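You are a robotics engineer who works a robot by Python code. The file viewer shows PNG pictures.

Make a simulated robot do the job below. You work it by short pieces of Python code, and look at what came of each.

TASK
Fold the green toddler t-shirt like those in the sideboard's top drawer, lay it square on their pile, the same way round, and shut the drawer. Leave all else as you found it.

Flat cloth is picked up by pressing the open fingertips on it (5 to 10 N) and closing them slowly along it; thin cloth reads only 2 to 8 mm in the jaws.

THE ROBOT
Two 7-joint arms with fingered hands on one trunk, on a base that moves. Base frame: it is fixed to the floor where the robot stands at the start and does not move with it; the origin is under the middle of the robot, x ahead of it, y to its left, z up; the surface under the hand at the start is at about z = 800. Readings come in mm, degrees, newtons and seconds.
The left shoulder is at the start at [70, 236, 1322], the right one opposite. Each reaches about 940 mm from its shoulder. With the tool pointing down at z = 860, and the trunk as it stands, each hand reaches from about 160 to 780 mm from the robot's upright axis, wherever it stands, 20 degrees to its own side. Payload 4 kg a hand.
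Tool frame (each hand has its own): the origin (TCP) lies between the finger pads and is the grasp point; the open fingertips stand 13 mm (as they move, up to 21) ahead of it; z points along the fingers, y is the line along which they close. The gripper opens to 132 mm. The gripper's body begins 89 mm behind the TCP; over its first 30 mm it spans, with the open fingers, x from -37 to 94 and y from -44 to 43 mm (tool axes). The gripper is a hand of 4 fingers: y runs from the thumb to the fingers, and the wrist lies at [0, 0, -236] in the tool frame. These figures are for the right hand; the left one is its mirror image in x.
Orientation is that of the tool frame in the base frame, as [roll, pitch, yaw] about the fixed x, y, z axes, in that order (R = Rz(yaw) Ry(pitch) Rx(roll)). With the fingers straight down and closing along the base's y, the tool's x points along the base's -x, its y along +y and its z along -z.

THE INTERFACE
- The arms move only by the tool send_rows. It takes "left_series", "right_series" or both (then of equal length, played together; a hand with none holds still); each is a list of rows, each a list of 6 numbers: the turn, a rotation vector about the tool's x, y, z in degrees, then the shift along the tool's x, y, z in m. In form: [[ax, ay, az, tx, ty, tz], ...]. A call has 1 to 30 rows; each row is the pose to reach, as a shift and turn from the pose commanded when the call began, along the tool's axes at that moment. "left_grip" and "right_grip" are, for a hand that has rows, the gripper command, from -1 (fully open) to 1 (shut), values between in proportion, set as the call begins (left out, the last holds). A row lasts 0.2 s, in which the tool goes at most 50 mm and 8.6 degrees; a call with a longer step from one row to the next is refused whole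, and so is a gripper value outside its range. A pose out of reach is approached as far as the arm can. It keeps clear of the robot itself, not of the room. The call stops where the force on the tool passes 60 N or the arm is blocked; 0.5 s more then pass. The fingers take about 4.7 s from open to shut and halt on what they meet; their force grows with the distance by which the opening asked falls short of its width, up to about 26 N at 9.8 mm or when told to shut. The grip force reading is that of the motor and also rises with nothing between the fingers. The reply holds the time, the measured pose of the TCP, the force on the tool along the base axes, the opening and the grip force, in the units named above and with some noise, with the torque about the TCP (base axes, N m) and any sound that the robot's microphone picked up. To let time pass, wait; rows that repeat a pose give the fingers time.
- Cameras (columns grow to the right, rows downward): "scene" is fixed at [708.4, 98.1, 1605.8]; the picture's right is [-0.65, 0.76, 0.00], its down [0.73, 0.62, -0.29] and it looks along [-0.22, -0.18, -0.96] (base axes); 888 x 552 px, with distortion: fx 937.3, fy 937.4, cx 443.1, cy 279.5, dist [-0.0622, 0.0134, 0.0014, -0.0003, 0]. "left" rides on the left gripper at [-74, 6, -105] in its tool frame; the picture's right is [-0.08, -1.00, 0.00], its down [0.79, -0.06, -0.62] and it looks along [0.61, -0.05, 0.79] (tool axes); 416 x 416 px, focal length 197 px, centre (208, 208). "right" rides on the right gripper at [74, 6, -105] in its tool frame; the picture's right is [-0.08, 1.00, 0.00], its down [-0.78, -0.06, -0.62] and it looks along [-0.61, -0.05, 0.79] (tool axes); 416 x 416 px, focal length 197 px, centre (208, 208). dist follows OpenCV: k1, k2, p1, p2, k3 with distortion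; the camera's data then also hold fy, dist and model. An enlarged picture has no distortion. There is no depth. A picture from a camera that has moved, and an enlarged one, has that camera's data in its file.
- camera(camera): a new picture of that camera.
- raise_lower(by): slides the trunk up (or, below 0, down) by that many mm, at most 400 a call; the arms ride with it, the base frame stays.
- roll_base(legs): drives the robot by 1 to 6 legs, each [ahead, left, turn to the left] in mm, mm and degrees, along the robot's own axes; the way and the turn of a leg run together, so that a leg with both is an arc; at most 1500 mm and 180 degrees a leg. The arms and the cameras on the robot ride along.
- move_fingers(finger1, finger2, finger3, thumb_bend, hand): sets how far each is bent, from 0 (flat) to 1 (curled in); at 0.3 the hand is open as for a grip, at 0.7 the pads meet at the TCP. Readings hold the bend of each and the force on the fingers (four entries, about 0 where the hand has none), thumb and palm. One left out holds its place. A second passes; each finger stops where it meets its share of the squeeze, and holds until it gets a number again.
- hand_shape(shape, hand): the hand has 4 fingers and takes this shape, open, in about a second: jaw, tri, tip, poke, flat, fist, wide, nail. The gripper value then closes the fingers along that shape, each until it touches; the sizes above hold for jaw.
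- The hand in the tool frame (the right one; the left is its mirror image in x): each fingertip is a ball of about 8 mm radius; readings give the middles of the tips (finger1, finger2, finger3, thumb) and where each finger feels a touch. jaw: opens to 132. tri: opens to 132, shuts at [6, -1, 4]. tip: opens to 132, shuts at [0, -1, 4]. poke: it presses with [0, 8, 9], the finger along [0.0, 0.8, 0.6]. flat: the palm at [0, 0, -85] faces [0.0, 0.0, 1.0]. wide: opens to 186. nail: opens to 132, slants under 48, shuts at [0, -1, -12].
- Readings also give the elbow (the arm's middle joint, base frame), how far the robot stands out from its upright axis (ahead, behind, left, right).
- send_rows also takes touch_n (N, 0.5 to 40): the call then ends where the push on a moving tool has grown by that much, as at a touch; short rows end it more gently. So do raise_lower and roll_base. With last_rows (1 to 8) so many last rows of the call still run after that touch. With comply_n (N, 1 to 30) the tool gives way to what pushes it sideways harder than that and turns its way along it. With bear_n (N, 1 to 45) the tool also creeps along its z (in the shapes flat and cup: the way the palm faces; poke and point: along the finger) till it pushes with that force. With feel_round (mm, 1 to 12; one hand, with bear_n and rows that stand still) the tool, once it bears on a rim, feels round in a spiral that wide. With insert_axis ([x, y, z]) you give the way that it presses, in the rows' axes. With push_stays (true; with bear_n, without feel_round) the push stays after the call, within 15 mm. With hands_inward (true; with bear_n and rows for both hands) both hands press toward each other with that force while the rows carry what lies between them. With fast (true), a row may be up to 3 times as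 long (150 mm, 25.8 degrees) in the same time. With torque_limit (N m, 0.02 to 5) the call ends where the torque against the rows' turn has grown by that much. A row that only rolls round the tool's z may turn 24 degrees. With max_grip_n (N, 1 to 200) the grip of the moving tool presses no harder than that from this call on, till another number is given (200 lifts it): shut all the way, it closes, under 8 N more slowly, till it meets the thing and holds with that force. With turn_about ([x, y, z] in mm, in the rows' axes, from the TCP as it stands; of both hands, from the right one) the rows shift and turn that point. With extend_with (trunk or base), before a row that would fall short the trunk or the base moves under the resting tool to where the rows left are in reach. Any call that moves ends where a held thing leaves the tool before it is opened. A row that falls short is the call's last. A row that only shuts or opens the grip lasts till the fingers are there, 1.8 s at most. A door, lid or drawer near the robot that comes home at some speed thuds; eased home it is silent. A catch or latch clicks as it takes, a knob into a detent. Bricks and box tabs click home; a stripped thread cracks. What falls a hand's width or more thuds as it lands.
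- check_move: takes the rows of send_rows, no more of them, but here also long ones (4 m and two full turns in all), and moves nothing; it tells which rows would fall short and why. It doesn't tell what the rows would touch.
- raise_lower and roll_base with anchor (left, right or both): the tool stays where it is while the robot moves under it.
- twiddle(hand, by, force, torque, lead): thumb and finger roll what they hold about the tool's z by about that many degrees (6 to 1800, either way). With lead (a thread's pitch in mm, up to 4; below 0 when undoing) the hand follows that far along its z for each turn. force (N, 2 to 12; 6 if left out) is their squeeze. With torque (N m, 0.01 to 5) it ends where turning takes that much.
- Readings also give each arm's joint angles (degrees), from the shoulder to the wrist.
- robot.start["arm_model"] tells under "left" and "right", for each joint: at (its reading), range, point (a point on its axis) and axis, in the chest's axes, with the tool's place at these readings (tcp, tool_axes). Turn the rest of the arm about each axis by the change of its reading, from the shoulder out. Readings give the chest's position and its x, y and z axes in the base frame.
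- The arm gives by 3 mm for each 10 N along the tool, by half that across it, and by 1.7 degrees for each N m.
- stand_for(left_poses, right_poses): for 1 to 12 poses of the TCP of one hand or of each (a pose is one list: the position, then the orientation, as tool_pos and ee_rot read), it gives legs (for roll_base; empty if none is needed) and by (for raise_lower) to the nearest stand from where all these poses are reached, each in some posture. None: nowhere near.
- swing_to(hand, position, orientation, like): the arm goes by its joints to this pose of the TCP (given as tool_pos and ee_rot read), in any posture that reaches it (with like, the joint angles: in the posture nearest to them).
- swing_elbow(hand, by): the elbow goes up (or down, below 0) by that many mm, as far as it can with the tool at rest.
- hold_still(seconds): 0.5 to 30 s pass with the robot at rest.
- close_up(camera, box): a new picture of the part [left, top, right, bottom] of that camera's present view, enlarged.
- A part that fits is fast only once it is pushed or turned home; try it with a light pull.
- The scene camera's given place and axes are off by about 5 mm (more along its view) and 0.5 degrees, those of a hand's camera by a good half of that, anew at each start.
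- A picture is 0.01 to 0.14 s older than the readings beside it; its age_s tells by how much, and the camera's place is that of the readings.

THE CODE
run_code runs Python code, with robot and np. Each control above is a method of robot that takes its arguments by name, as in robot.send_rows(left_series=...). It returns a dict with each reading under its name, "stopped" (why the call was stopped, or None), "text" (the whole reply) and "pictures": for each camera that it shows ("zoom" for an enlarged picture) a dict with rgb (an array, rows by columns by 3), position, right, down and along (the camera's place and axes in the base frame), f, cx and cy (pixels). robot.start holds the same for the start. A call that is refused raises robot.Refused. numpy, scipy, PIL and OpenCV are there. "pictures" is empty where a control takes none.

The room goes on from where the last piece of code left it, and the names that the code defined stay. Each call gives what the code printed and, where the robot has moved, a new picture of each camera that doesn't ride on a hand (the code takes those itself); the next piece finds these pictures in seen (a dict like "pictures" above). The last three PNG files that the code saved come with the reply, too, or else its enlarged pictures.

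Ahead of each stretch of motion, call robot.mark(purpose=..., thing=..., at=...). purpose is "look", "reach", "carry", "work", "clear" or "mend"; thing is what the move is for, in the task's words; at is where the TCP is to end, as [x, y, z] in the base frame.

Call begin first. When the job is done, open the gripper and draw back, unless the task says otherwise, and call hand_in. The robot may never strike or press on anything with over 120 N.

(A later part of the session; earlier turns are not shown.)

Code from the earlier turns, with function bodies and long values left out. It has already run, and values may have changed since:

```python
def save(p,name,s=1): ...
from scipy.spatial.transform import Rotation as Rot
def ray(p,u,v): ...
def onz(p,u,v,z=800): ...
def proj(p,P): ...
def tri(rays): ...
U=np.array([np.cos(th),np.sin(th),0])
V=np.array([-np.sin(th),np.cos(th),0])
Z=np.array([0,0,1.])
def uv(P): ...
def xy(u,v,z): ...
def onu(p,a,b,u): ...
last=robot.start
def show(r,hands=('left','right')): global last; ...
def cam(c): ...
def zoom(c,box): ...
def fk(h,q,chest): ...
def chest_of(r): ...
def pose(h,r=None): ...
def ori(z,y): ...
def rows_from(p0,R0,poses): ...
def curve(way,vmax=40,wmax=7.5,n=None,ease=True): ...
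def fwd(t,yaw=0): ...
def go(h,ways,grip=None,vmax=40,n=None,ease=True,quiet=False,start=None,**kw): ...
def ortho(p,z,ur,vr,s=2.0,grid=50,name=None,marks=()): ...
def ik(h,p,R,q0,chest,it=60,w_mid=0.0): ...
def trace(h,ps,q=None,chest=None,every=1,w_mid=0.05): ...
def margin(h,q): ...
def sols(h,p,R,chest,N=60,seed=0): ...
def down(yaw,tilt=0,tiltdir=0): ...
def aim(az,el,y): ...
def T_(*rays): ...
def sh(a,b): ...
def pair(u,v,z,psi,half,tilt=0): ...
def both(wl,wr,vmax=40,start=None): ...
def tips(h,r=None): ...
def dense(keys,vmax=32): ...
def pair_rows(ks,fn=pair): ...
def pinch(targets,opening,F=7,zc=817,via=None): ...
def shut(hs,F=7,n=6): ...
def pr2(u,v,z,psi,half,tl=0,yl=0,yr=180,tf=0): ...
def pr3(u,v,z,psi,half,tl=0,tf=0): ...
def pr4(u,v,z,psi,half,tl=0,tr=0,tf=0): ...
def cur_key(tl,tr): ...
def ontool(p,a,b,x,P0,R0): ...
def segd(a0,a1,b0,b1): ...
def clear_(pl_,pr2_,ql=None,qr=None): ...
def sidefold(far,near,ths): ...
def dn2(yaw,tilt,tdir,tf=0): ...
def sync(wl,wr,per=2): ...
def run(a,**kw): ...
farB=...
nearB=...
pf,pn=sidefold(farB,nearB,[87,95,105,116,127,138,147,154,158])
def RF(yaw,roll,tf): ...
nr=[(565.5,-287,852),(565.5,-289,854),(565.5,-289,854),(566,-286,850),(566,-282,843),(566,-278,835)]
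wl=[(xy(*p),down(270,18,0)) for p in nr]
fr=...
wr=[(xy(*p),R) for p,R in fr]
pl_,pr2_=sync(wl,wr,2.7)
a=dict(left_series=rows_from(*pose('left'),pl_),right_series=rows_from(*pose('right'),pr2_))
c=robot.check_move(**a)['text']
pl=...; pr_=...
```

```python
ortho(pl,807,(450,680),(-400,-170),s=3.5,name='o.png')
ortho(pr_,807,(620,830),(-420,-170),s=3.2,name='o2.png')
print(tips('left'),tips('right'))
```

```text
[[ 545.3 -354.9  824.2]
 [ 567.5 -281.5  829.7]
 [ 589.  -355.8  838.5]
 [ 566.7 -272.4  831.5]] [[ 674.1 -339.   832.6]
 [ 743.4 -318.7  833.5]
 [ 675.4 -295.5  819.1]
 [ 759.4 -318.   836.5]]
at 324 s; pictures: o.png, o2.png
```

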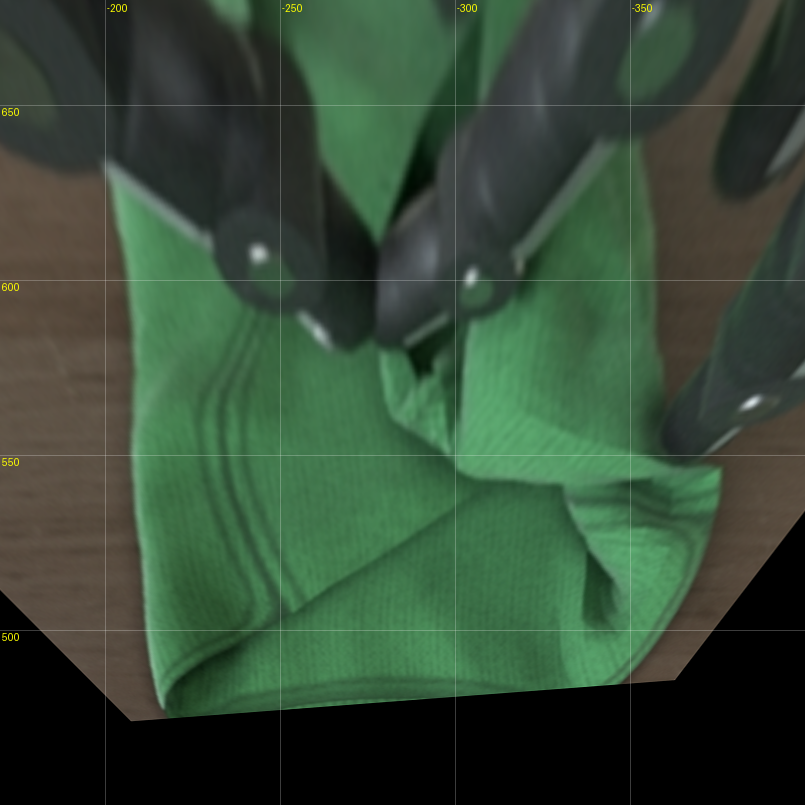

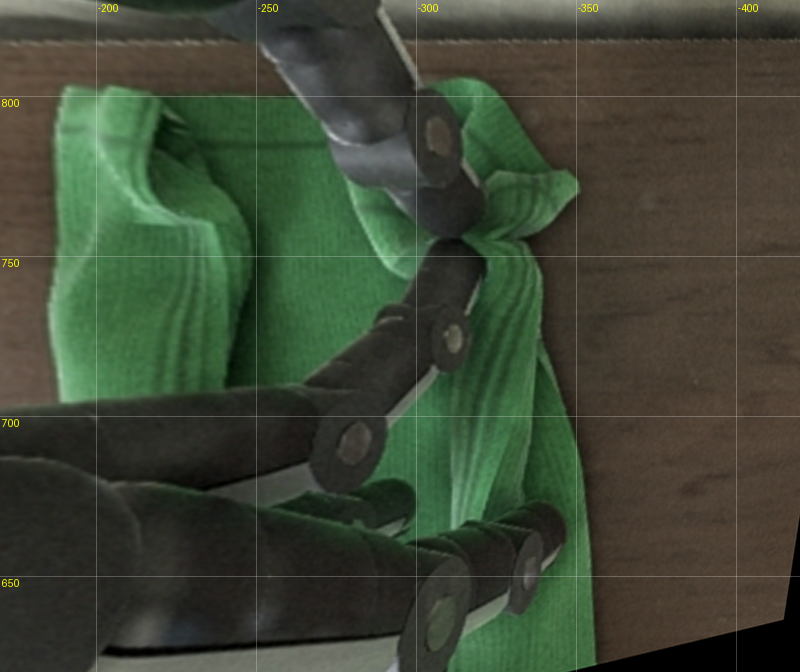

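```python
robot.mark(purpose='clear',thing='green t-shirt',at=xy(540,-120,930).tolist())
pL,RLc=pose('left');pR,RRc=pose('right')
# open, the trailing tips nudging the cloth forward as the hands rise
wl=[(pL,RLc),(pL+V*4,RLc),(pL+V*14+Z*4,RLc),(pL+V*30+Z*22,RLc),(pL+V*42+Z*50,RLc)]
wr=[(pR,RRc),(pR,RRc),(pR+V*6+Z*4-U*2,RRc),(pR+V*14+Z*22-U*8,RF(180,14,8)),(pR+V*12+Z*52-U*22,RF(180,8,8))]
pl_,pr2_=sync(wl,wr,2)
a=dict(left_series=rows_from(pL,RLc,pl_),right_series=rows_from(pR,RRc,pr2_))
c=robot.check_move(**a)['text'];print(c[:100])
if c.startswith('every'):
    r=run(a,left_grip=1-25/66,right_grip=1-25/66)
    pl=cam('left');pr_=cam('right');save(pl,'l.png',2);save(pr_,'r.png',2)
```

```text
every row is in reach
left fingertips at the last pose, as now bent (base frame): [[622.0, -92.0, 87
t 328.2 stopped None base [152.8, -226.7, 21.2] chest z 1266.7
left uvz [ 566.  -234.8  885.5] rot [-179.8  -17.9   21.3] F(uvz) [-0.2 -0.1  0. ] open 24.0 grip 0.0 q [  99.    13.1 -115.3  109.5  -67.   -17.3   95. ] elb [ 475.5   18.8 1307.9]
right uvz [ 730.1 -305.   891.1] rot [-171.9   -8.2  -69.8] F(uvz) [ 0.9  0.6 -0.4] open 27.4 grip 0.1 q [  56.2  -15.    -1.6   40.9  -84.1 -106.9  -83.5] elb [ 428.1 -412.8 1107. ]
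at 328 s; pictures: scene, l.png, r.png
```

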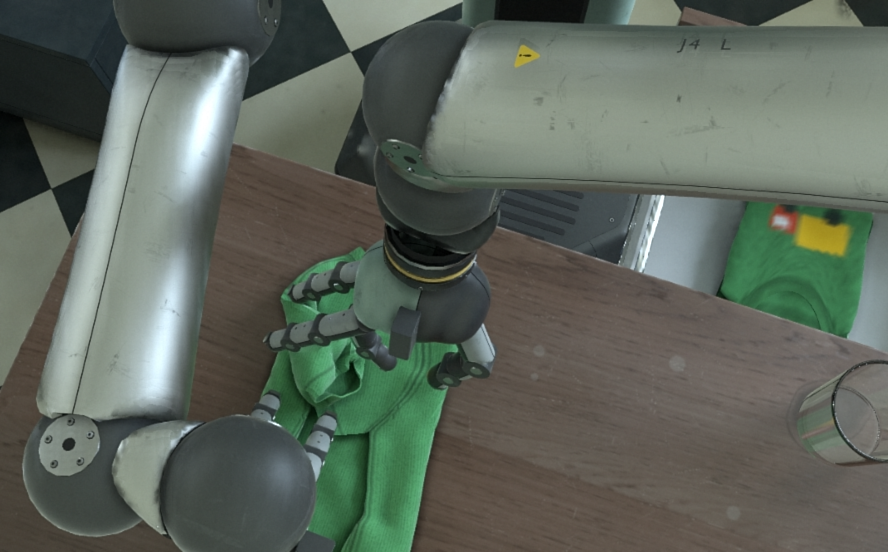

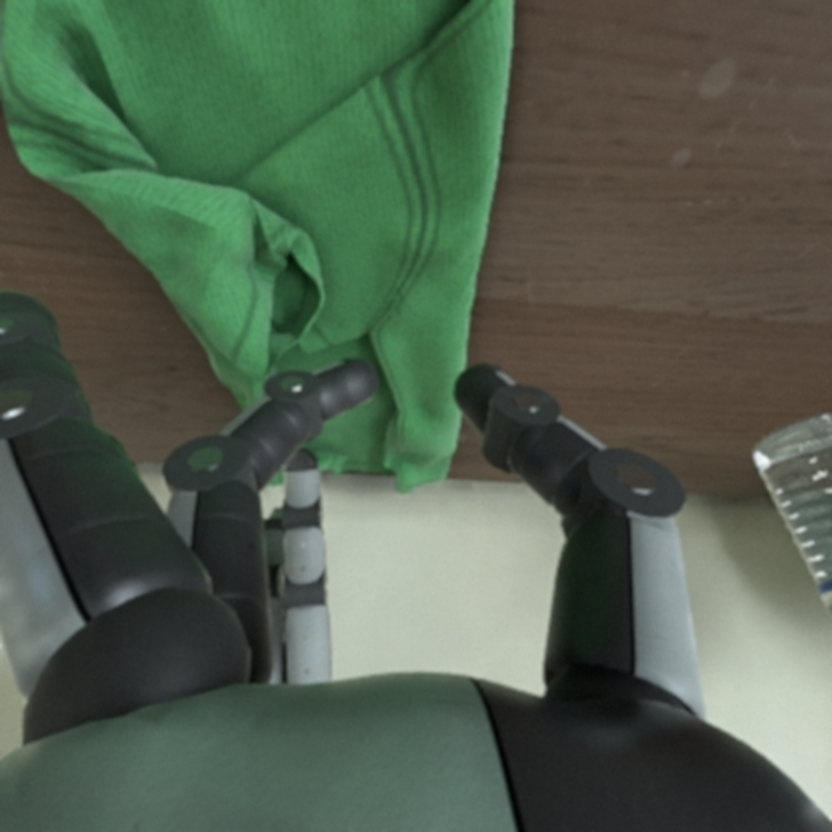

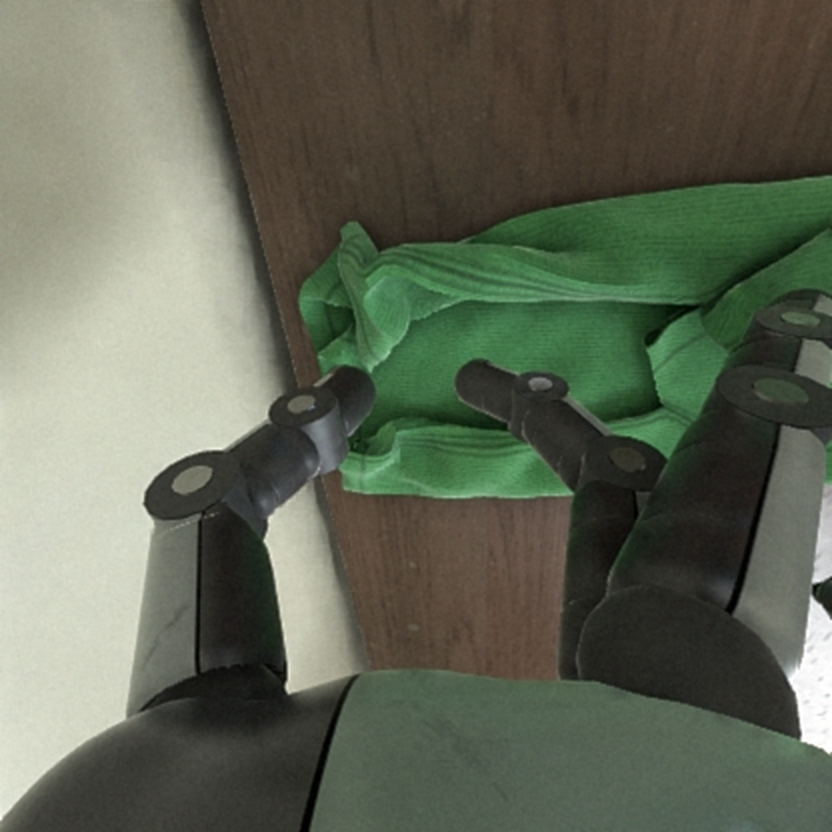

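```python
robot.mark(purpose='reach',thing='bunched sleeve of the second side fold',at=xy(560,-150,925).tolist())
r=go('left',[(xy(565,-175,915),down(225,12,320)),(xy(560,-130,925),down(180,8,270))],vmax=30)
try:
    r=robot.swing_elbow(hand='right',by=160);show(r,['right'])
except robot.Refused as e: print(e)
pl=cam('left');pr_=cam('right');save(pl,'l.png',2);save(pr_,'r.png',2)
S=cam('scene');ortho(S,806,(430,780),(-500,-40),s=2,name='o.png')
```

```text
t 332.1 stopped None base [152.8, -226.7, 21.3] chest z 1265.7
left uvz [ 559.6 -130.4  924.6] rot [-180.    -8.2  -68.5] F(uvz) [ 0.1 -0.4  0. ] open 24.1 grip 0.1 q [ 111.2   33.2 -124.8  110.7  -54.7   10.7  -14.2] elb [ 423.7  135.9 1360. ]
t 332.6 stopped None base [152.8, -226.7, 21.2] chest z 1265.7
right uvz [ 729.6 -304.   891.3] rot [-171.9   -8.2  -69.8] F(uvz) [ 0.9  0.5 -0.4] open 27.4 grip 0.0 q [  56.2  -15.3   -1.    40.9  -84.4 -107.5  -83.4] elb [ 427.4 -411.2 1106. ]
at 333 s; pictures: scene, l.png, r.png, o.png
```

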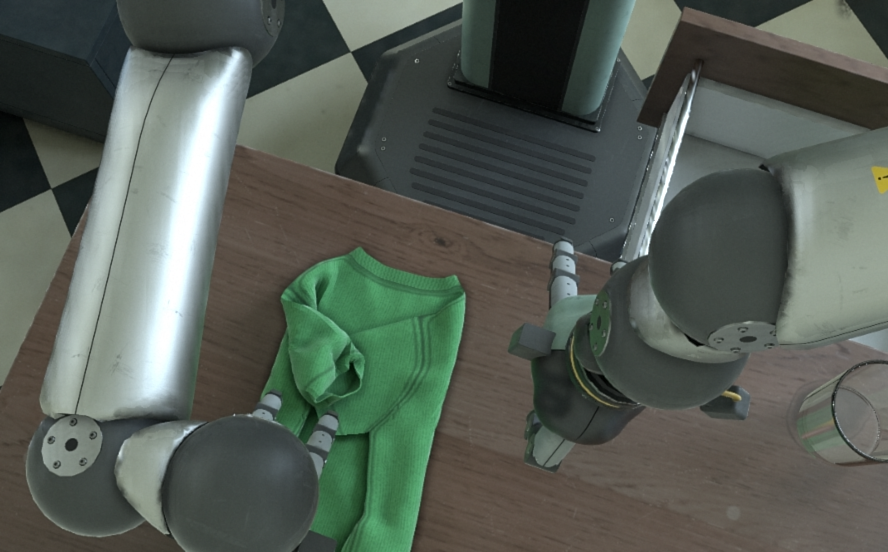

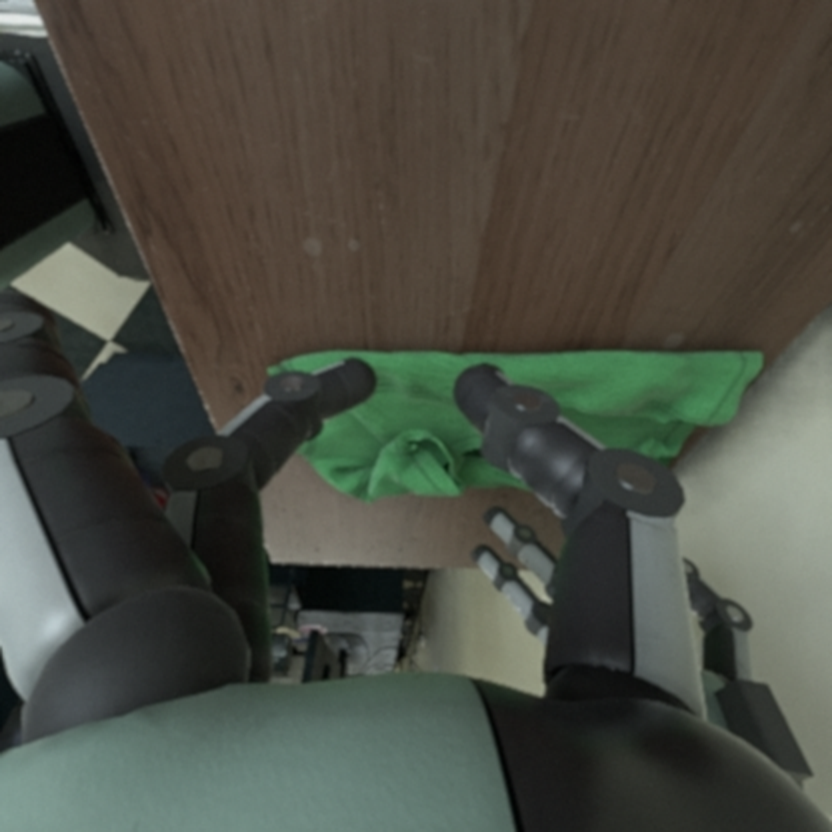

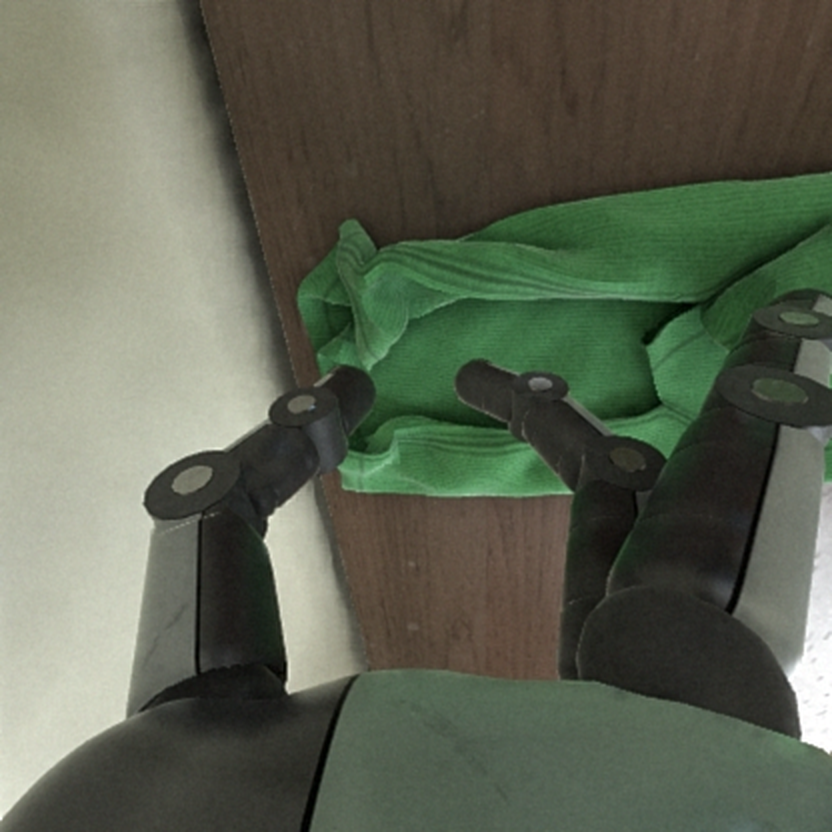

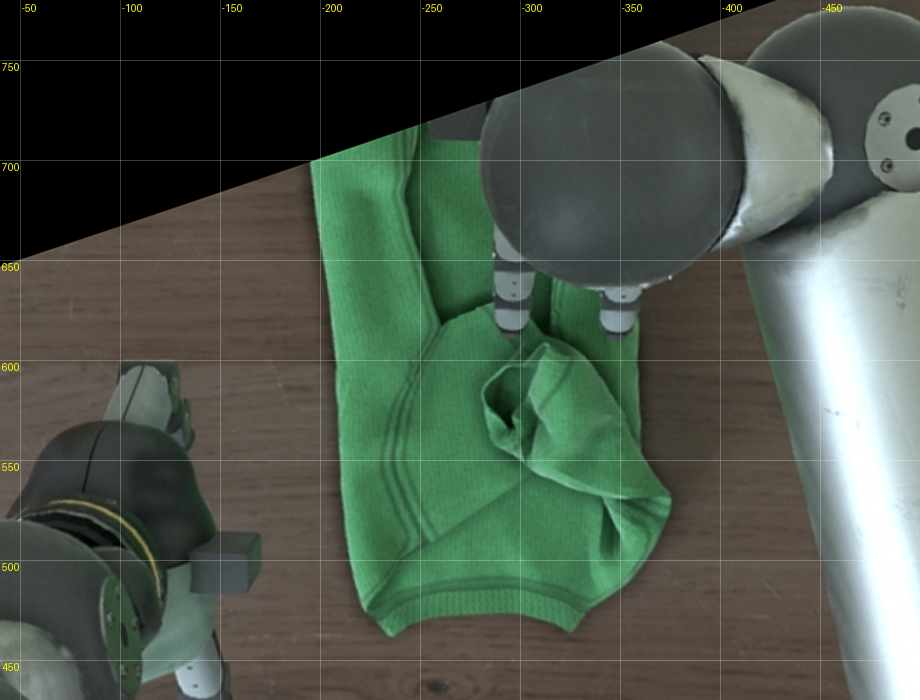

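```python
ch=chest_of(last);q0=np.array(last['right_joint angles'])
pts_tool=np.array([[0,0,13],[0,-65,-42],[23,111,-12],[-23,111,-12],[94,0,-105],[-75,0,-160],[40,-45,-138],[-40,-45,-138]])
for tgt in [(600,-450,940),(560,-440,930),(650,-420,930)]:
    Rt=down(180,8,90)
    q1,e,a_,_=ik('right',xy(*tgt),Rt,[104,30,-120,100,-60,10,-25],ch,60,.1);print(tgt,q1.round(),e)
    for t in np.linspace(0,1,9):
        P,T,pts,ax=fk('right',q0+(q1-q0)*t,ch);H=np.array([uv(P+T@x) for x in pts_tool])
        print('  ',uv(P).round(),'umax',H[:,0].max().round(),'zmin',H[:,2].min().round(),'vmax',H[:,1].max().round(),'wrist',uv(pts[5]).round(),'elb',uv(pts[3]).round())
```

```text
(600, -450, 940) [ 103.   39. -111.  100.  -68.   11.  -29.] 0.0003896331339095543
   [ 726. -303.  894.] umax 784.0 zmin 881.0 vmax -206.0 wrist [ 692. -269. 1125.] elb [ 428. -409. 1106.]
   [ 791. -312.  972.] umax 835.0 zmin 939.0 vmax -221.0 wrist [ 702. -287. 1189.] elb [ 449. -443. 1132.]
   [ 828. -307. 1042.] umax 859.0 zmin 990.0 vmax -226.0 wrist [ 697. -297. 1238.] elb [ 463. -477. 1160.]
   [ 840. -295. 1087.] umax 861.0 zmin 1022.0 vmax -226.0 wrist [ 685. -303. 1265.] elb [ 472. -512. 1190.]
   [ 829. -288. 1099.] umax 849.0 zmin 1031.0 vmax -232.0 wrist [ 671. -315. 1272.] elb [ 474. -549. 1220.]
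   [ 802. -298. 1077.] umax 827.0 zmin 1015.0 vmax -250.0 wrist [ 657. -337. 1260.] elb [ 470. -586. 1249.]
   [ 756. -332. 1033.] umax 792.0 zmin 986.0 vmax -286.0 wrist [ 644. -373. 1237.] elb [ 458. -624. 1275.]
   [ 690. -387.  982.] umax 741.0 zmin 959.0 vmax -338.0 wrist [ 626. -423. 1207.] elb [ 439. -662. 1299.]
   [ 600. -450.  940.] umax 665.0 zmin 927.0 vmax -398.0 wrist [ 600. -483. 1174.] elb [ 414. -699. 1318.]
(560, -440, 930) [ 101.   42. -110.  109.  -68.    7.  -24.] 0.0003854031512184694
   [ 726. -303.  894.] umax 784.0 zmin 881.0 vmax -206.0 wrist [ 692. -269. 1125.] elb [ 428. -409. 1106.]
   [ 794. -317.  977.] umax 836.0 zmin 942.0 vmax -225.0 wrist [ 701. -290. 1193.] elb [ 448. -445. 1131.]
   [ 831. -313. 1052.] umax 859.0 zmin 997.0 vmax -230.0 wrist [ 694. -300. 1244.] elb [ 463. -481. 1159.]
   [ 840. -299. 1101.] umax 858.0 zmin 1032.0 vmax -229.0 wrist [ 677. -306. 1272.] elb [ 471. -518. 1188.]
   [ 825. -288. 1112.] umax 841.0 zmin 1039.0 vmax -232.0 wrist [ 658. -315. 1277.] elb [ 473. -557. 1217.]
   [ 791. -293. 1086.] umax 813.0 zmin 1019.0 vmax -248.0 wrist [ 638. -335. 1262.] elb [ 467. -596. 1245.]
   [ 738. -325. 1034.] umax 772.0 zmin 983.0 vmax -282.0 wrist [ 619. -369. 1234.] elb [ 454. -635. 1270.]
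   [ 662. -378.  976.] umax 712.0 zmin 951.0 vmax -331.0 wrist [ 594. -417. 1199.] elb [ 433. -674. 1293.]
   [ 560. -440.  930.] umax 625.0 zmin 917.0 vmax -388.0 wrist [ 560. -473. 1164.] elb [ 406. -712. 1310.]
(650, -420, 930) [ 100.   30. -111.   86.  -67.   14.  -33.] 0.00035582650188417886
   [ 726. -303.  894.] umax 784.0 zmin 881.0 vmax -206.0 wrist [ 692. -269. 1125.] elb [ 428. -409. 1106.]
   [ 781. -299.  959.] umax 827.0 zmin 930.0 vmax -210.0 wrist [ 700. -277. 1180.] elb [ 447. -436. 1131.]
   [ 815. -286. 1015.] umax 850.0 zmin 970.0 vmax -207.0 wrist [ 697. -280. 1220.] elb [ 461. -463. 1157.]
   [ 828. -270. 1051.] umax 856.0 zmin 995.0 vmax -203.0 wrist [ 690. -282. 1243.] elb [ 471. -491. 1185.]
   [ 823. -260. 1060.] umax 849.0 zmin 1001.0 vmax -206.0 wrist [ 682. -291. 1248.] elb [ 476. -520. 1212.]
   [ 802. -268. 1043.] umax 834.0 zmin 989.0 vmax -223.0 wrist [ 675. -310. 1238.] elb [ 476. -551. 1239.]
   [ 768. -299. 1007.] umax 809.0 zmin 966.0 vmax -255.0 wrist [ 670. -343. 1218.] elb [ 471. -583. 1264.]
   [ 718. -353.  965.] umax 771.0 zmin 946.0 vmax -305.0 wrist [ 663. -391. 1192.] elb [ 460. -616. 1289.]
   [ 650. -420.  930.] umax 715.0 zmin 917.0 vmax -368.0 wrist [ 650. -453. 1164.] elb [ 444. -650. 1310.]
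at 333 s; pictures: none, as the robot has not moved
```

```python
def selfmotion(h,p,R,q,ch,step,n):
    q=np.array(q,float);out=[];prev=None
    for i in range(n):
        P,T,pts,ax=fk(h,q,ch);J=np.r_[np.cross(ax,P-pts).T/300,ax.T];nv=np.linalg.svd(J)[2][-1]
        if prev is None:
            if nv[2]*step<0: nv=-nv
        elif nv@prev<0: nv=-nv
        prev=nv;q=q+nv*abs(step)
        for _ in range(5):
            P,T,pts,ax=fk(h,q,ch);e=np.r_[(p-P)/300,Rot.from_matrix(R@T.T).as_rotvec()];J=np.r_[np.cross(ax,P-pts).T/300,ax.T]
            q=q+np.degrees(np.linalg.pinv(J)@e)
        out.append((q.copy(),uv(pts[3])))
    return out
P,T,_,_=fk('right',q0,ch)
for q,e in selfmotion('right',P,T,q0,ch,-6,45)[::3]: print(q.round(),e.round())
print()
for q,e in selfmotion('right',P,T,q0,ch,6,6)[::2]: print(q.round(),e.round())
```

```text
[  58.  -15.   -2.   38.  -87. -106.  -80.] [ 433. -412. 1114.]
[ 62. -13. -10.  33. -92. -97. -72.] [ 445. -420. 1135.]
[ 65. -10. -22.  31. -94. -85. -66.] [ 453. -427. 1151.]
[ 68.  -9. -34.  30. -94. -73. -62.] [ 458. -433. 1165.]
[ 71.  -7. -46.  31. -93. -60. -59.] [ 463. -437. 1177.]
[ 74.  -6. -58.  33. -92. -48. -56.] [ 467. -440. 1189.]
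[ 78.  -5. -70.  35. -90. -36. -52.] [ 470. -443. 1203.]
[ 81.  -4. -82.  38. -87. -24. -48.] [ 473. -445. 1217.]
[ 85.  -4. -94.  41. -84. -12. -44.] [ 475. -446. 1234.]
[  89.   -4. -105.   45.  -80.   -2.  -39.] [ 476. -444. 1252.]
[  93.   -5. -116.   49.  -74.    8.  -33.] [ 475. -440. 1272.]
[  98.   -7. -127.   53.  -67.   17.  -27.] [ 473. -433. 1293.]
[ 102.   -9. -137.   57.  -58.   25.  -19.] [ 469. -424. 1313.]
[ 106.  -12. -146.   60.  -48.   30.  -11.] [ 463. -411. 1331.]
[ 109.  -15. -155.   63.  -37.   35.   -2.] [ 455. -396. 1346.]

[  55.  -16.   -1.   44.  -81. -108.  -87.] [ 423. -408. 1098.]
[  52.  -16.   -2.   49.  -74. -109.  -95.] [ 414. -407. 1084.]
[  50.  -15.   -4.   53.  -66. -108. -102.] [ 407. -408. 1073.]
at 333 s; pictures: none, as the robot has not moved
```

```python
w=[(xy(715,-350,915),dn2(180,4,270,22)),(xy(680,-450,930),dn2(180,0,270,42))]
ps=curve([pose('right')]+w,vmax=32)
q=trace('right',ps,w_mid=.15,every=2)
print(robot.check_move(right_series=rows_from(*pose('right'),ps))['text'][:300])
P,T,_,_=fk('right',q,ch)
for qq,e in selfmotion('right',P,T,q,ch,-6,45)[::4]: print(qq.round(),e.round())
q1,e,a_,_=ik('right',xy(560,-420,900),down(180,15,90),[104,30,-120,100,-60,10,-25],ch,60,.1)
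for t in np.linspace(0,1,9):
    P,T,pts,ax=fk('right',q+(q1-q)*t,ch);H=np.array([uv(P+T@x) for x in pts_tool])
    print('  ',uv(P).round(),'umax',H[:,0].max().round(),'zmin',H[:,2].min().round(),'vmax',H[:,1].max().round(),'wrist',uv(pts[5]).round(),'elb',uv(pts[3]).round())
```

```text
1 [ 727.6 -310.4  895.7] [  44.4  -13.1   -8.8   63.   -50.6 -106.9 -115.8] 0.0 0.0 elb [ 390.1 -418.4 1046.7] d 613
3 [ 716.4 -345.9  913.8] [  32.7   -7.7  -10.9   86.2  -42.8 -103.8 -125.8] 0.0 0.0 elb [ 343.3 -449.2  993.7] d 546
5 [ 700.3 -393.1  924.7] [  23.6   -2.1   -7.8  101.8  -47.5  -96.9 -125.5] 0.0 0.0 elb [ 298.9 -484.6  960.5] d 481
7 [ 683.6 -440.   929.8] [  16.4    5.4   -3.9  112.   -55.3  -86.1 -119.1] 0.0 0.0 elb [ 259.2 -532.2  943.1] d 433
8 [ 680. -450.  930.] [  15.2    8.5   -4.   113.6  -57.2  -82.9 -115.6] 0.0 0.0 elb [ 252.1 -550.8  942.7] d 425
every row is in reach
right fingertips at the last pose, as now bent (base frame): [[731.0, -223.0, 869.0], [787.0, -177.0, 912.0], [713.0, -181.0, 870.0], [816.0, -165.0, 943.0]]
[  14.    8.   -4.  114.  -53.  -83. -120.] [ 248. -549.  941.]
[  12.    8.   -6.  115.  -35.  -83. -135.] [ 233. -546.  936.]
[  10.    8.  -10.  116.  -17.  -83. -151.] [ 224. -545.  933.]
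[  10.    8.  -14.  117.    1.  -83. -166.] [ 221. -544.  932.]
[  11.    8.  -17.  116.   20.  -83. -181.] [ 224. -541.  932.]
[  12.    7.  -21.  115.   38.  -83. -196.] [ 233. -535.  934.]
[  14.    6.  -24.  114.   55.  -83. -212.] [ 245. -525.  937.]
[  17.    3.  -24.  112.   72.  -82. -229.] [ 258. -506.  941.]
[  18.   -4.  -20.  110.   83.  -79. -247.] [ 267. -466.  946.]
[  18.  -17.   -9.  110.   84.  -71. -262.] [ 264. -397.  960.]
[  20.  -30.    4.  111.   78.  -63. -273.] [ 262. -328.  993.]
[  25.  -43.   18.  112.   70.  -56. -282.] [ 268. -272. 1041.]
   [ 680. -450.  930.] umax 700.0 zmin 865.0 vmax -375.0 wrist [ 522. -450. 1106.] elb [ 252. -551.  943.]
   [ 707. -355.  992.] umax 717.0 zmin 911.0 vmax -314.0 wrist [ 529. -402. 1139.] elb [ 302. -571.  970.]
   [ 700. -275. 1025.] umax 710.0 zmin 938.0 vmax -268.0 wrist [ 527. -366. 1158.] elb [ 344. -592. 1005.]
   [ 676. -223. 1027.] umax 686.0 zmin 941.0 vmax -217.0 wrist [ 524. -344. 1162.] elb [ 377. -613. 1045.]
   [ 646. -206. 1005.] umax 667.0 zmin 926.0 vmax -199.0 wrist [ 524. -339. 1157.] elb [ 401. -635. 1090.]
   [ 621. -224.  969.] umax 653.0 zmin 905.0 vmax -217.0 wrist [ 529. -351. 1146.] elb [ 415. -657. 1137.]
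   [ 601. -273.  934.] umax 646.0 zmin 891.0 vmax -267.0 wrist [ 539. -381. 1135.] elb [ 419. -680. 1183.]
   [ 582. -342.  910.] umax 639.0 zmin 890.0 vmax -330.0 wrist [ 551. -425. 1129.] elb [ 414. -703. 1227.]
   [ 560. -420.  900.] umax 625.0 zmin 887.0 vmax -389.0 wrist [ 560. -481. 1128.] elb [ 399. -725. 1268.]
at 333 s; pictures: scene
```

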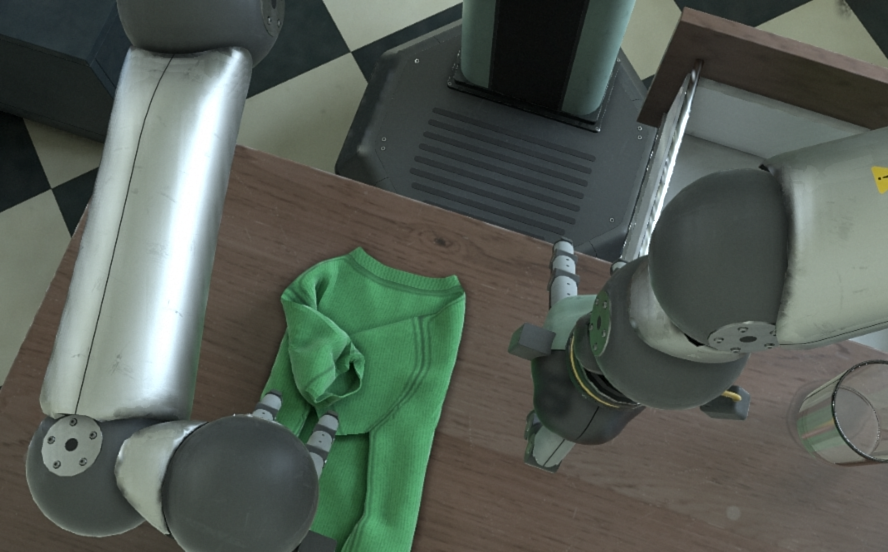

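```python
za=zoom('scene',[250,240,410,440]);save(za,'z.png',1)
zb=zoom('left',[150,190,250,270]);save(zb,'z2.png',2)
save(zoom('right',[130,95,290,255]),'z3.png',2)
```

```text
at 333 s; pictures: z.png, z2.png, z3.png
```

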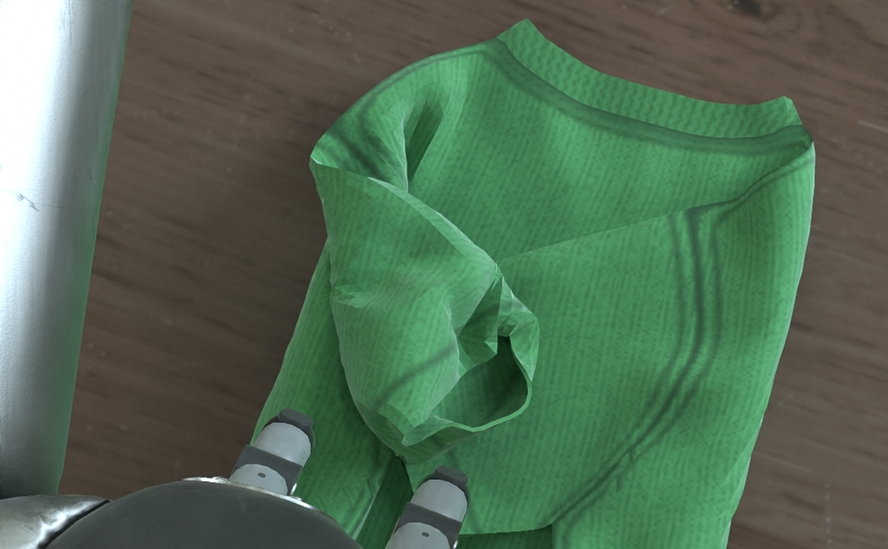

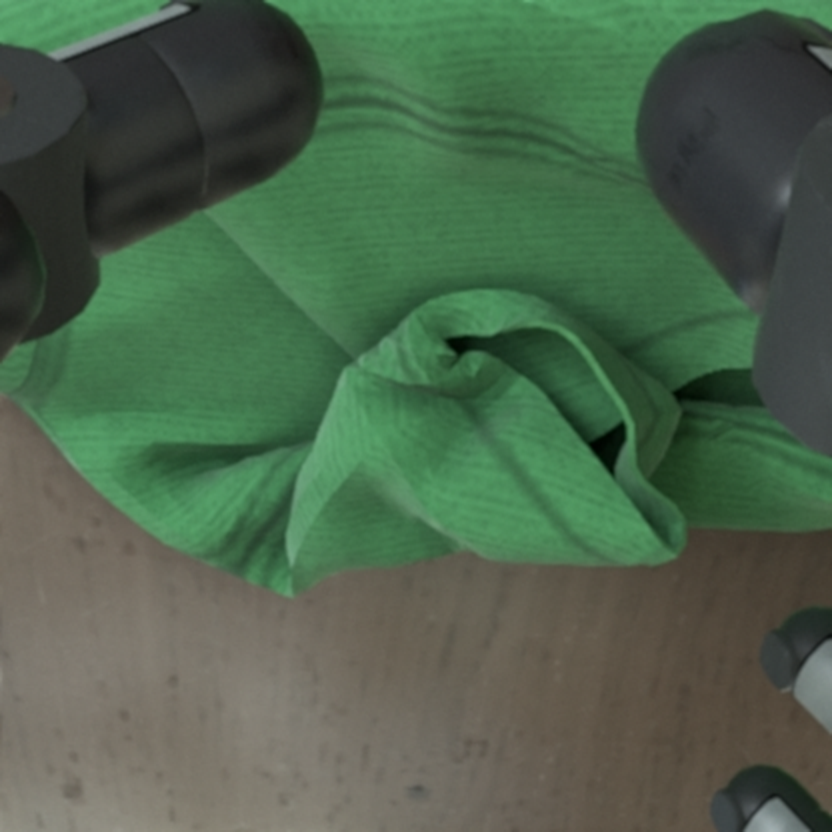

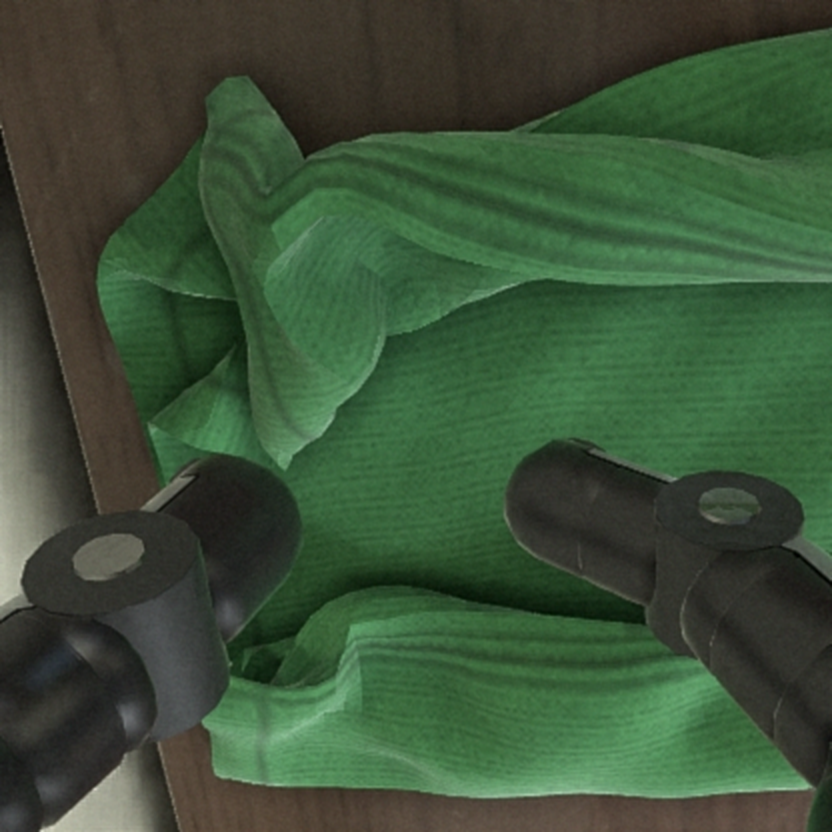

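```python
for n,(A_,B_) in dict(shoulder=((313,158),(293,592)),tip=((498,265),(350,368)),inner=((403,440),(680,550)),lip=((527,405),(560,325)),crimp=((497,335),(450,345)),top=((335,295),(465,550))).items():
    print(n,T_(ray(za,*A_),ray(zb,B_[0]/2,B_[1]/2)))
best=[]
for st in [(700,-420,930,25),(690,-480,930,30),(670,-520,940,30),(650,-520,930,25),(700,-520,930,22)]:
    w=[(xy(715,-350,912),dn2(180,4,270,15)),(xy(*st[:3]),dn2(180,0,270,st[3]))]
    ps=curve([pose('right')]+w,vmax=32);q=last['right_joint angles']
    for p_,R_ in ps: q,e,a_,_=ik('right',p_,R_,q,ch,30,.05)
    ok=robot.check_move(right_series=rows_from(*pose('right'),ps))['text'][:12]
    for en in [(560,-470,930),(520,-480,920)]:
        q1,e1,a_,_=ik('right',xy(*en),down(180,10,90),[104,30,-120,100,-60,10,-25],ch,60,.1);HH=[]
        for t in np.linspace(0,1,17):
            P,T,pts,ax=fk('right',q+(q1-q)*t,ch);HH+=[uv(P+T@x) for x in pts_tool]
        HH=np.array(HH);print(st,en,ok,q.round(),round(e),'umax',HH[:,0].max().round(),'zmin',HH[:,2].min().round(),'vmax',HH[:,1].max().round())
```

```text
shoulder (array([ 533.7, -370.1,  820.3]), array([0.5, 0.5]))
tip (array([ 544.7, -304.7,  806.7]), array([0.7, 0.7]))
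inner (array([ 610.8, -306.5,  845. ]), array([1., 1.]))
lip (array([ 585. , -279.5,  813.4]), array([0.7, 0.7]))
crimp (array([ 565.2, -297.6,  804.7]), array([1.2, 1.2]))
top (array([ 572.2, -347.3,  821.2]), array([1.3, 1.3]))
(700, -420, 930, 25) (560, -470, 930) every row is [  26.  -10.    4.  100.  -46. -104. -140.] 0 umax 784.0 zmin 894.0 vmax -168.0
(700, -420, 930, 25) (520, -480, 920) every row is [  26.  -10.    4.  100.  -46. -104. -140.] 0 umax 782.0 zmin 894.0 vmax -188.0
(690, -480, 930, 30) (560, -470, 930) every row is [  22.  -10.   14.  106.  -52.  -99. -145.] 0 umax 780.0 zmin 885.0 vmax -165.0
(690, -480, 930, 30) (520, -480, 920) every row is [  22.  -10.   14.  106.  -52.  -99. -145.] 0 umax 778.0 zmin 885.0 vmax -185.0
(670, -520, 940, 30) (560, -470, 930) every row is [  22.  -14.   24.  111.  -50. -102. -156.] 0 umax 780.0 zmin 895.0 vmax -148.0
(670, -520, 940, 30) (520, -480, 920) every row is [  22.  -14.   24.  111.  -50. -102. -156.] 0 umax 777.0 zmin 895.0 vmax -170.0
(650, -520, 930, 25) (560, -470, 930) every row is [  21.  -15.   23.  112.  -45. -107. -161.] 0 umax 778.0 zmin 894.0 vmax -145.0
(650, -520, 930, 25) (520, -480, 920) every row is [  21.  -15.   23.  112.  -45. -107. -161.] 0 umax 773.0 zmin 894.0 vmax -167.0
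(700, -520, 930, 22) (560, -470, 930) every row is [  30.  -12.   23.   98.  -51. -108. -153.] 0 umax 820.0 zmin 900.0 vmax -189.0
(700, -520, 930, 22) (520, -480, 920) every row is [  30.  -12.   23.   98.  -51. -108. -153.] 0 umax 816.0 zmin 900.0 vmax -211.0
at 333 s; pictures: scene
```

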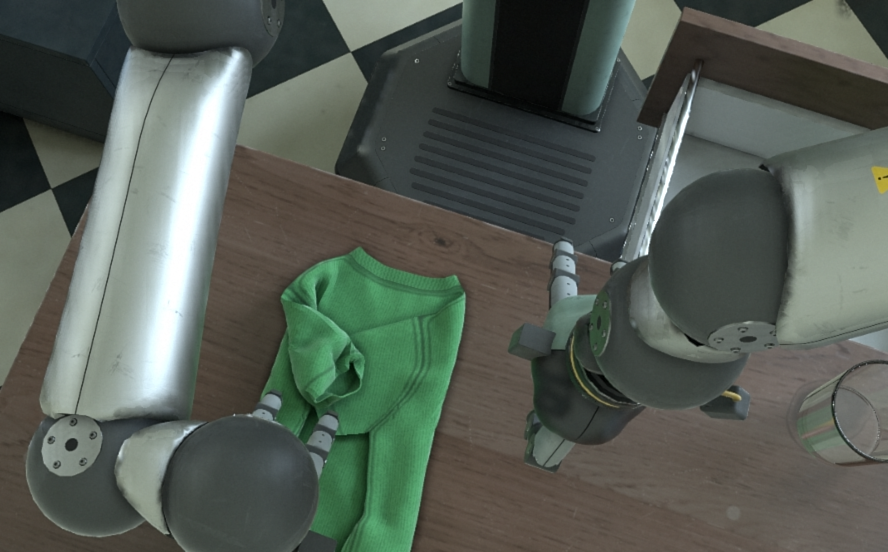

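```python
end=[(xy(640,-450,930),down(180,8,90)),(xy(540,-460,920),down(180,8,90))]
cands={
'a':[(xy(752,-317,885),RF(180,18,7)),(xy(756,-346,885),RF(176,12,3)),(xy(756,-380,885),RF(180,0,0))],
'b':[(xy(755,-290,885),RF(180,10,10)),(xy(755,-300,885),RF(180,5,3)),(xy(750,-340,885),RF(180,0,0))],
'c':[(xy(755,-240,880),RF(180,-8,14)),(xy(755,-270,880),RF(180,-4,6)),(xy(750,-340,885),RF(180,0,0))],
'd':[(xy(750,-300,870),RF(180,16,10)),(xy(750,-330,870),RF(180,16,4)),(xy(750,-400,875),RF(180,10,0))],
'e':[(xy(735,-330,895),RF(180,25,8)),(xy(740,-400,895),RF(180,35,4)),(xy(700,-450,900),RF(180,30,0))],
'f':[(xy(735,-300,895),RF(180,-15,10)),(xy(740,-300,895),RF(180,-35,4)),(xy(680,-380,900),RF(180,-35,0))],
}
for k,w in cands.items():
    ps=curve([pose('right')]+w+end,vmax=32)
    if len(ps)>30: ps=curve([pose('right')]+w+end,n=30)
    print(k,len(ps),robot.check_move(right_series=rows_from(*pose('right'),ps))['text'].split('right fingertips')[0][:330])
```

```text
a 14 right hand would fall short: row 8, 9, 10, 11, 12, 13, 14 (row 8: joint 6, 7 at its end (1 is at the shoulder); short by 21.0 mm and 1.0 degrees; another posture of the arm reaches the last pose; with extend_with the robot looks for a place from which the rows are in reach)

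b 14 right hand would fall short: row 7, 8, 9, 10, 11, 12, 13, 14 (row 7: joint 6 at its end (1 is at the shoulder); short by 4.0 mm and 0.0 degrees; another posture of the arm reaches the last pose; with extend_with the robot looks for a place from which the rows are in reach)

c 16 right hand would fall short: row 10, 11, 12, 13, 14, 15, 16 (row 10: joint 6 at its end (1 is at the shoulder); short by 32.0 mm and 1.0 degrees; another posture of the arm reaches the last pose; with extend_with the robot looks for a place from which the rows are in reach)

d 14 right hand would fall short: row 8, 9, 10, 11, 12, 13, 14 (row 8: joint 6, 7 at its end (1 is at the shoulder); short by 21.0 mm and 2.0 degrees; another posture of the arm reaches the last pose; with extend_with the robot looks for a place from which the rows are in reach)

e 17 right hand would fall short: row 7, 8, 9, 10, 11, 12, 13, 14, 15, 16, 17 (row 7: joint 5, 6 at its end (1 is at the shoulder); short by 25.0 mm and 2.0 degrees; another posture of the arm reaches the last pose; with extend_with the robot looks for a place from which the rows are in reach)

f 18 right hand would fall short: row 5, 6, 7, 8, 9, 10, 11, 12, 13, 14, 15, 16, 17, 18 (row 5: the arm would meet the robot's body; short by 2.0 mm and 6.0 degrees; another posture of the arm reaches the last pose; with extend_with the robot looks for a place from which the rows are in reach)
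at 333 s; pictures: scene
```

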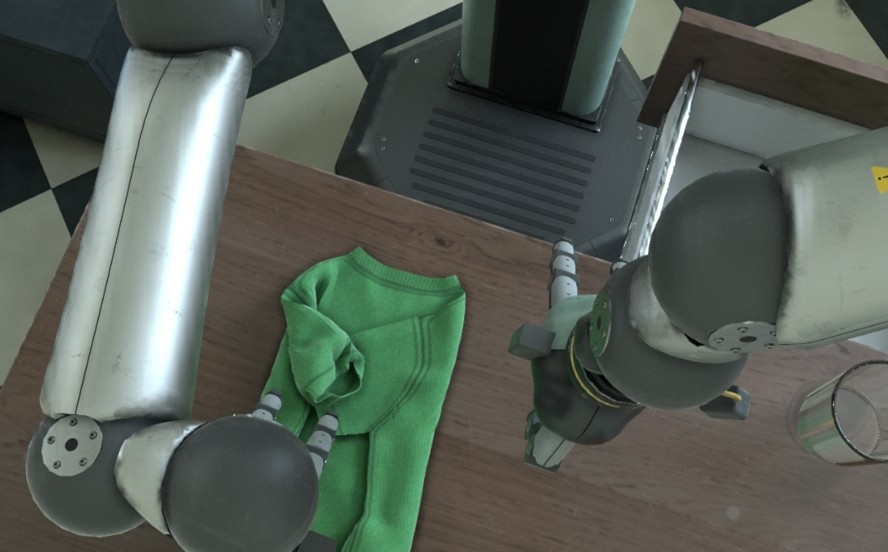

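```python
w=[(xy(722,-345,915),dn2(180,4,270,22)),(xy(715,-440,950),dn2(180,0,270,55))]
ps=curve([pose('right')]+w,vmax=32);q=trace('right',ps,w_mid=.15,every=3)
P,T,_,_=fk('right',q,ch)
for sgn in (-6,6):
    print([(qq.round().tolist(),e.round().tolist()) for qq,e in selfmotion('right',P,T,q,ch,sgn,40)[::6]])
a=dict(right_series=rows_from(*pose('right'),ps));c=robot.check_move(**a)['text'];print(c[:400])
if c.startswith('every'):
    robot.mark(purpose='clear',thing='right arm back to its working posture',at=xy(715,-440,950).tolist())
    r=run(a)
    q=r['right_joint angles'];P,T,_,_=fk('right',q,chest_of(r))
    for sgn in (-6,6):
        print([(qq.round().tolist(),e.round().tolist()) for qq,e in selfmotion('right',P,T,q,chest_of(r),sgn,40)[::5]])
```

```text
1 [ 728.2 -310.5  895.5] [  44.5  -13.    -8.8   62.8  -50.9 -106.7 -115.5] 0.0 0.0 elb [ 390.5 -418.8 1047. ] d 614
4 [ 719.7 -361.9  922.7] [  29.8   -3.5  -12.    92.7  -46.3  -98.5 -122.1] 0.0 0.0 elb [ 330.4 -473.7  980.8] d 519
7 [ 715.3 -418.9  944.4] [ 29.1  26.4 -30.1 109.4 -48.4 -75.  -95.2] 0.0 0.0 elb [ 309.8 -641.8 1001.6] d 448
9 [ 715. -440.  950.] [ 41.9  45.2 -56.6 114.  -27.7 -65.6 -87.6] 0.0 0.0 elb [ 319.8 -729.6 1082.2] d 434
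[([45.0, 46.0, -60.0, 114.0, -29.0, -65.0, -84.0], [326.0, -733.0, 1093.0]), ([64.0, 49.0, -82.0, 114.0, -34.0, -62.0, -65.0], [361.0, -741.0, 1161.0]), ([85.0, 46.0, -106.0, 114.0, -35.0, -58.0, -48.0], [393.0, -729.0, 1233.0]), ([103.0, 36.0, -129.0, 114.0, -32.0, -54.0, -30.0], [422.0, -688.0, 1312.0]), ([116.0, 20.0, -150.0, 114.0, -26.0, -49.0, -11.0], [441.0, -606.0, 1387.0]), ([123.0, -1.0, -167.0, 114.0, -17.0, -46.0, 9.0], [440.0, -488.0, 1430.0]), ([124.0, -24.0, -184.0, 115.0, -6.0, -44.0, 28.0], [413.0, -362.0, 1420.0])]
[([39.0, 44.0, -53.0, 114.0, -26.0, -66.0, -91.0], [313.0, -726.0, 1071.0]), ([25.0, 36.0, -38.0, 115.0, -14.0, -68.0, -116.0], [276.0, -690.0, 1011.0]), ([16.0, 25.0, -29.0, 115.0, 2.0, -69.0, -144.0], [245.0, -637.0, 966.0]), ([11.0, 13.0, -22.0, 114.0, 18.0, -68.0, -172.0], [223.0, -566.0, 936.0]), ([8.0, -4.0, -14.0, 114.0, 30.0, -65.0, -200.0], [209.0, -473.0, 927.0]), ([8.0, -23.0, -2.0, 114.0, 35.0, -60.0, -227.0], [207.0, -364.0, 954.0]), ([14.0, -43.0, 15.0, 114.0, 33.0, -54.0, -250.0], [222.0, -270.0, 1021.0])]
every row is in reach
right fingertips at the last pose, as now bent (base frame): [[774.0, -196.0, 872.0], [820.0, -153.0, 930.0], [757.0, -153.0, 873.0], [842.0, -144.0, 967.0]]
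t 336.4 stopped None base [152.8, -226.7, 21.2] chest z 1266.8
right uvz [ 715.1 -442.1  949.6] rot [-125.2   -0.1  -68.2] F(uvz) [ 1.4  1.5 -3.2] open 27.2 grip 0.0 q [  27.2   38.6  -40.8  115.1  -18.2  -67.9 -110. ] elb [ 282.6 -703.6 1025. ]
[([29.0, 40.0, -43.0, 115.0, -20.0, -68.0, -106.0], [288.0, -710.0, 1035.0]), ([43.0, 46.0, -58.0, 115.0, -29.0, -65.0, -86.0], [320.0, -734.0, 1088.0]), ([59.0, 49.0, -76.0, 114.0, -33.0, -63.0, -70.0], [350.0, -744.0, 1144.0]), ([76.0, 48.0, -96.0, 114.0, -35.0, -60.0, -55.0], [377.0, -740.0, 1203.0]), ([92.0, 43.0, -116.0, 114.0, -34.0, -57.0, -41.0], [403.0, -720.0, 1265.0]), ([107.0, 34.0, -135.0, 115.0, -31.0, -53.0, -26.0], [426.0, -677.0, 1332.0]), ([117.0, 19.0, -152.0, 115.0, -25.0, -49.0, -10.0], [440.0, -602.0, 1393.0]), ([123.0, 1.0, -166.0, 115.0, -18.0, -46.0, 6.0], [439.0, -503.0, 1430.0])]
[([25.0, 37.0, -39.0, 115.0, -16.0, -68.0, -114.0], [275.0, -696.0, 1016.0]), ([17.0, 28.0, -30.0, 115.0, -3.0, -69.0, -137.0], [248.0, -653.0, 976.0]), ([12.0, 18.0, -24.0, 115.0, 11.0, -69.0, -161.0], [227.0, -599.0, 946.0]), ([9.0, 6.0, -18.0, 115.0, 23.0, -67.0, -184.0], [212.0, -531.0, 929.0]), ([7.0, -8.0, -11.0, 115.0, 31.0, -64.0, -208.0], [203.0, -448.0, 930.0]), ([8.0, -25.0, -1.0, 114.0, 35.0, -60.0, -229.0], [204.0, -357.0, 959.0]), ([12.0, -42.0, 14.0, 114.0, 33.0, -55.0, -249.0], [217.0, -277.0, 1015.0]), ([23.0, -55.0, 32.0, 115.0, 29.0, -52.0, -264.0], [239.0, -227.0, 1082.0])]
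at 336 s; pictures: scene
```

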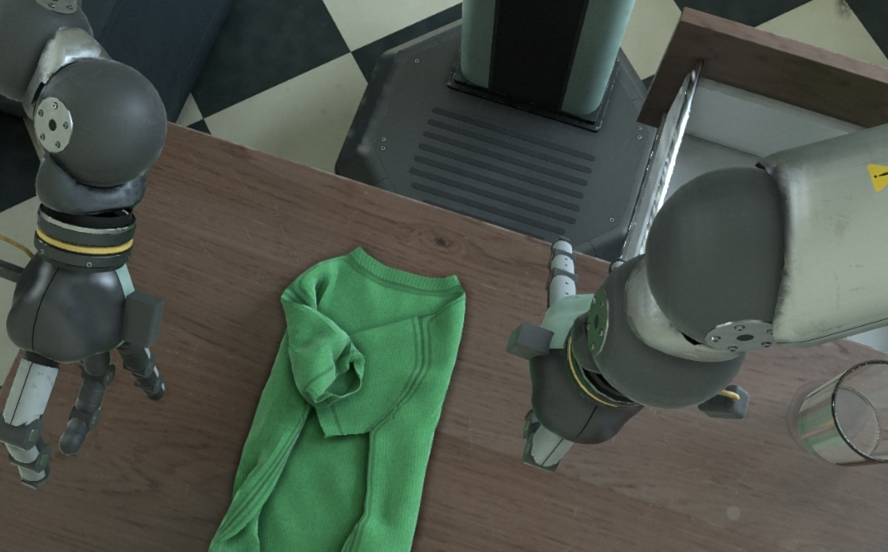

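```python
wr=[(xy(640,-465,925),dn2(180,-4,270,28)),(xy(550,-470,900),down(180,8,90))]
ps=curve([pose('right')]+wr,vmax=32)
print(robot.check_move(right_series=rows_from(*pose('right'),ps))['text'][:400])
S=cam('scene');ortho(zoom('scene',[180,230,500,552]),808,(440,780),(-420,-160),s=2.6,name='o.png')
```

```text
every row is in reach
right fingertips at the last pose, as now bent (base frame): [[598.0, -295.0, 905.0], [664.0, -242.0, 894.0], [582.0, -252.0, 913.0], [705.0, -227.0, 896.0]]
at 336 s; pictures: scene, o.png
```

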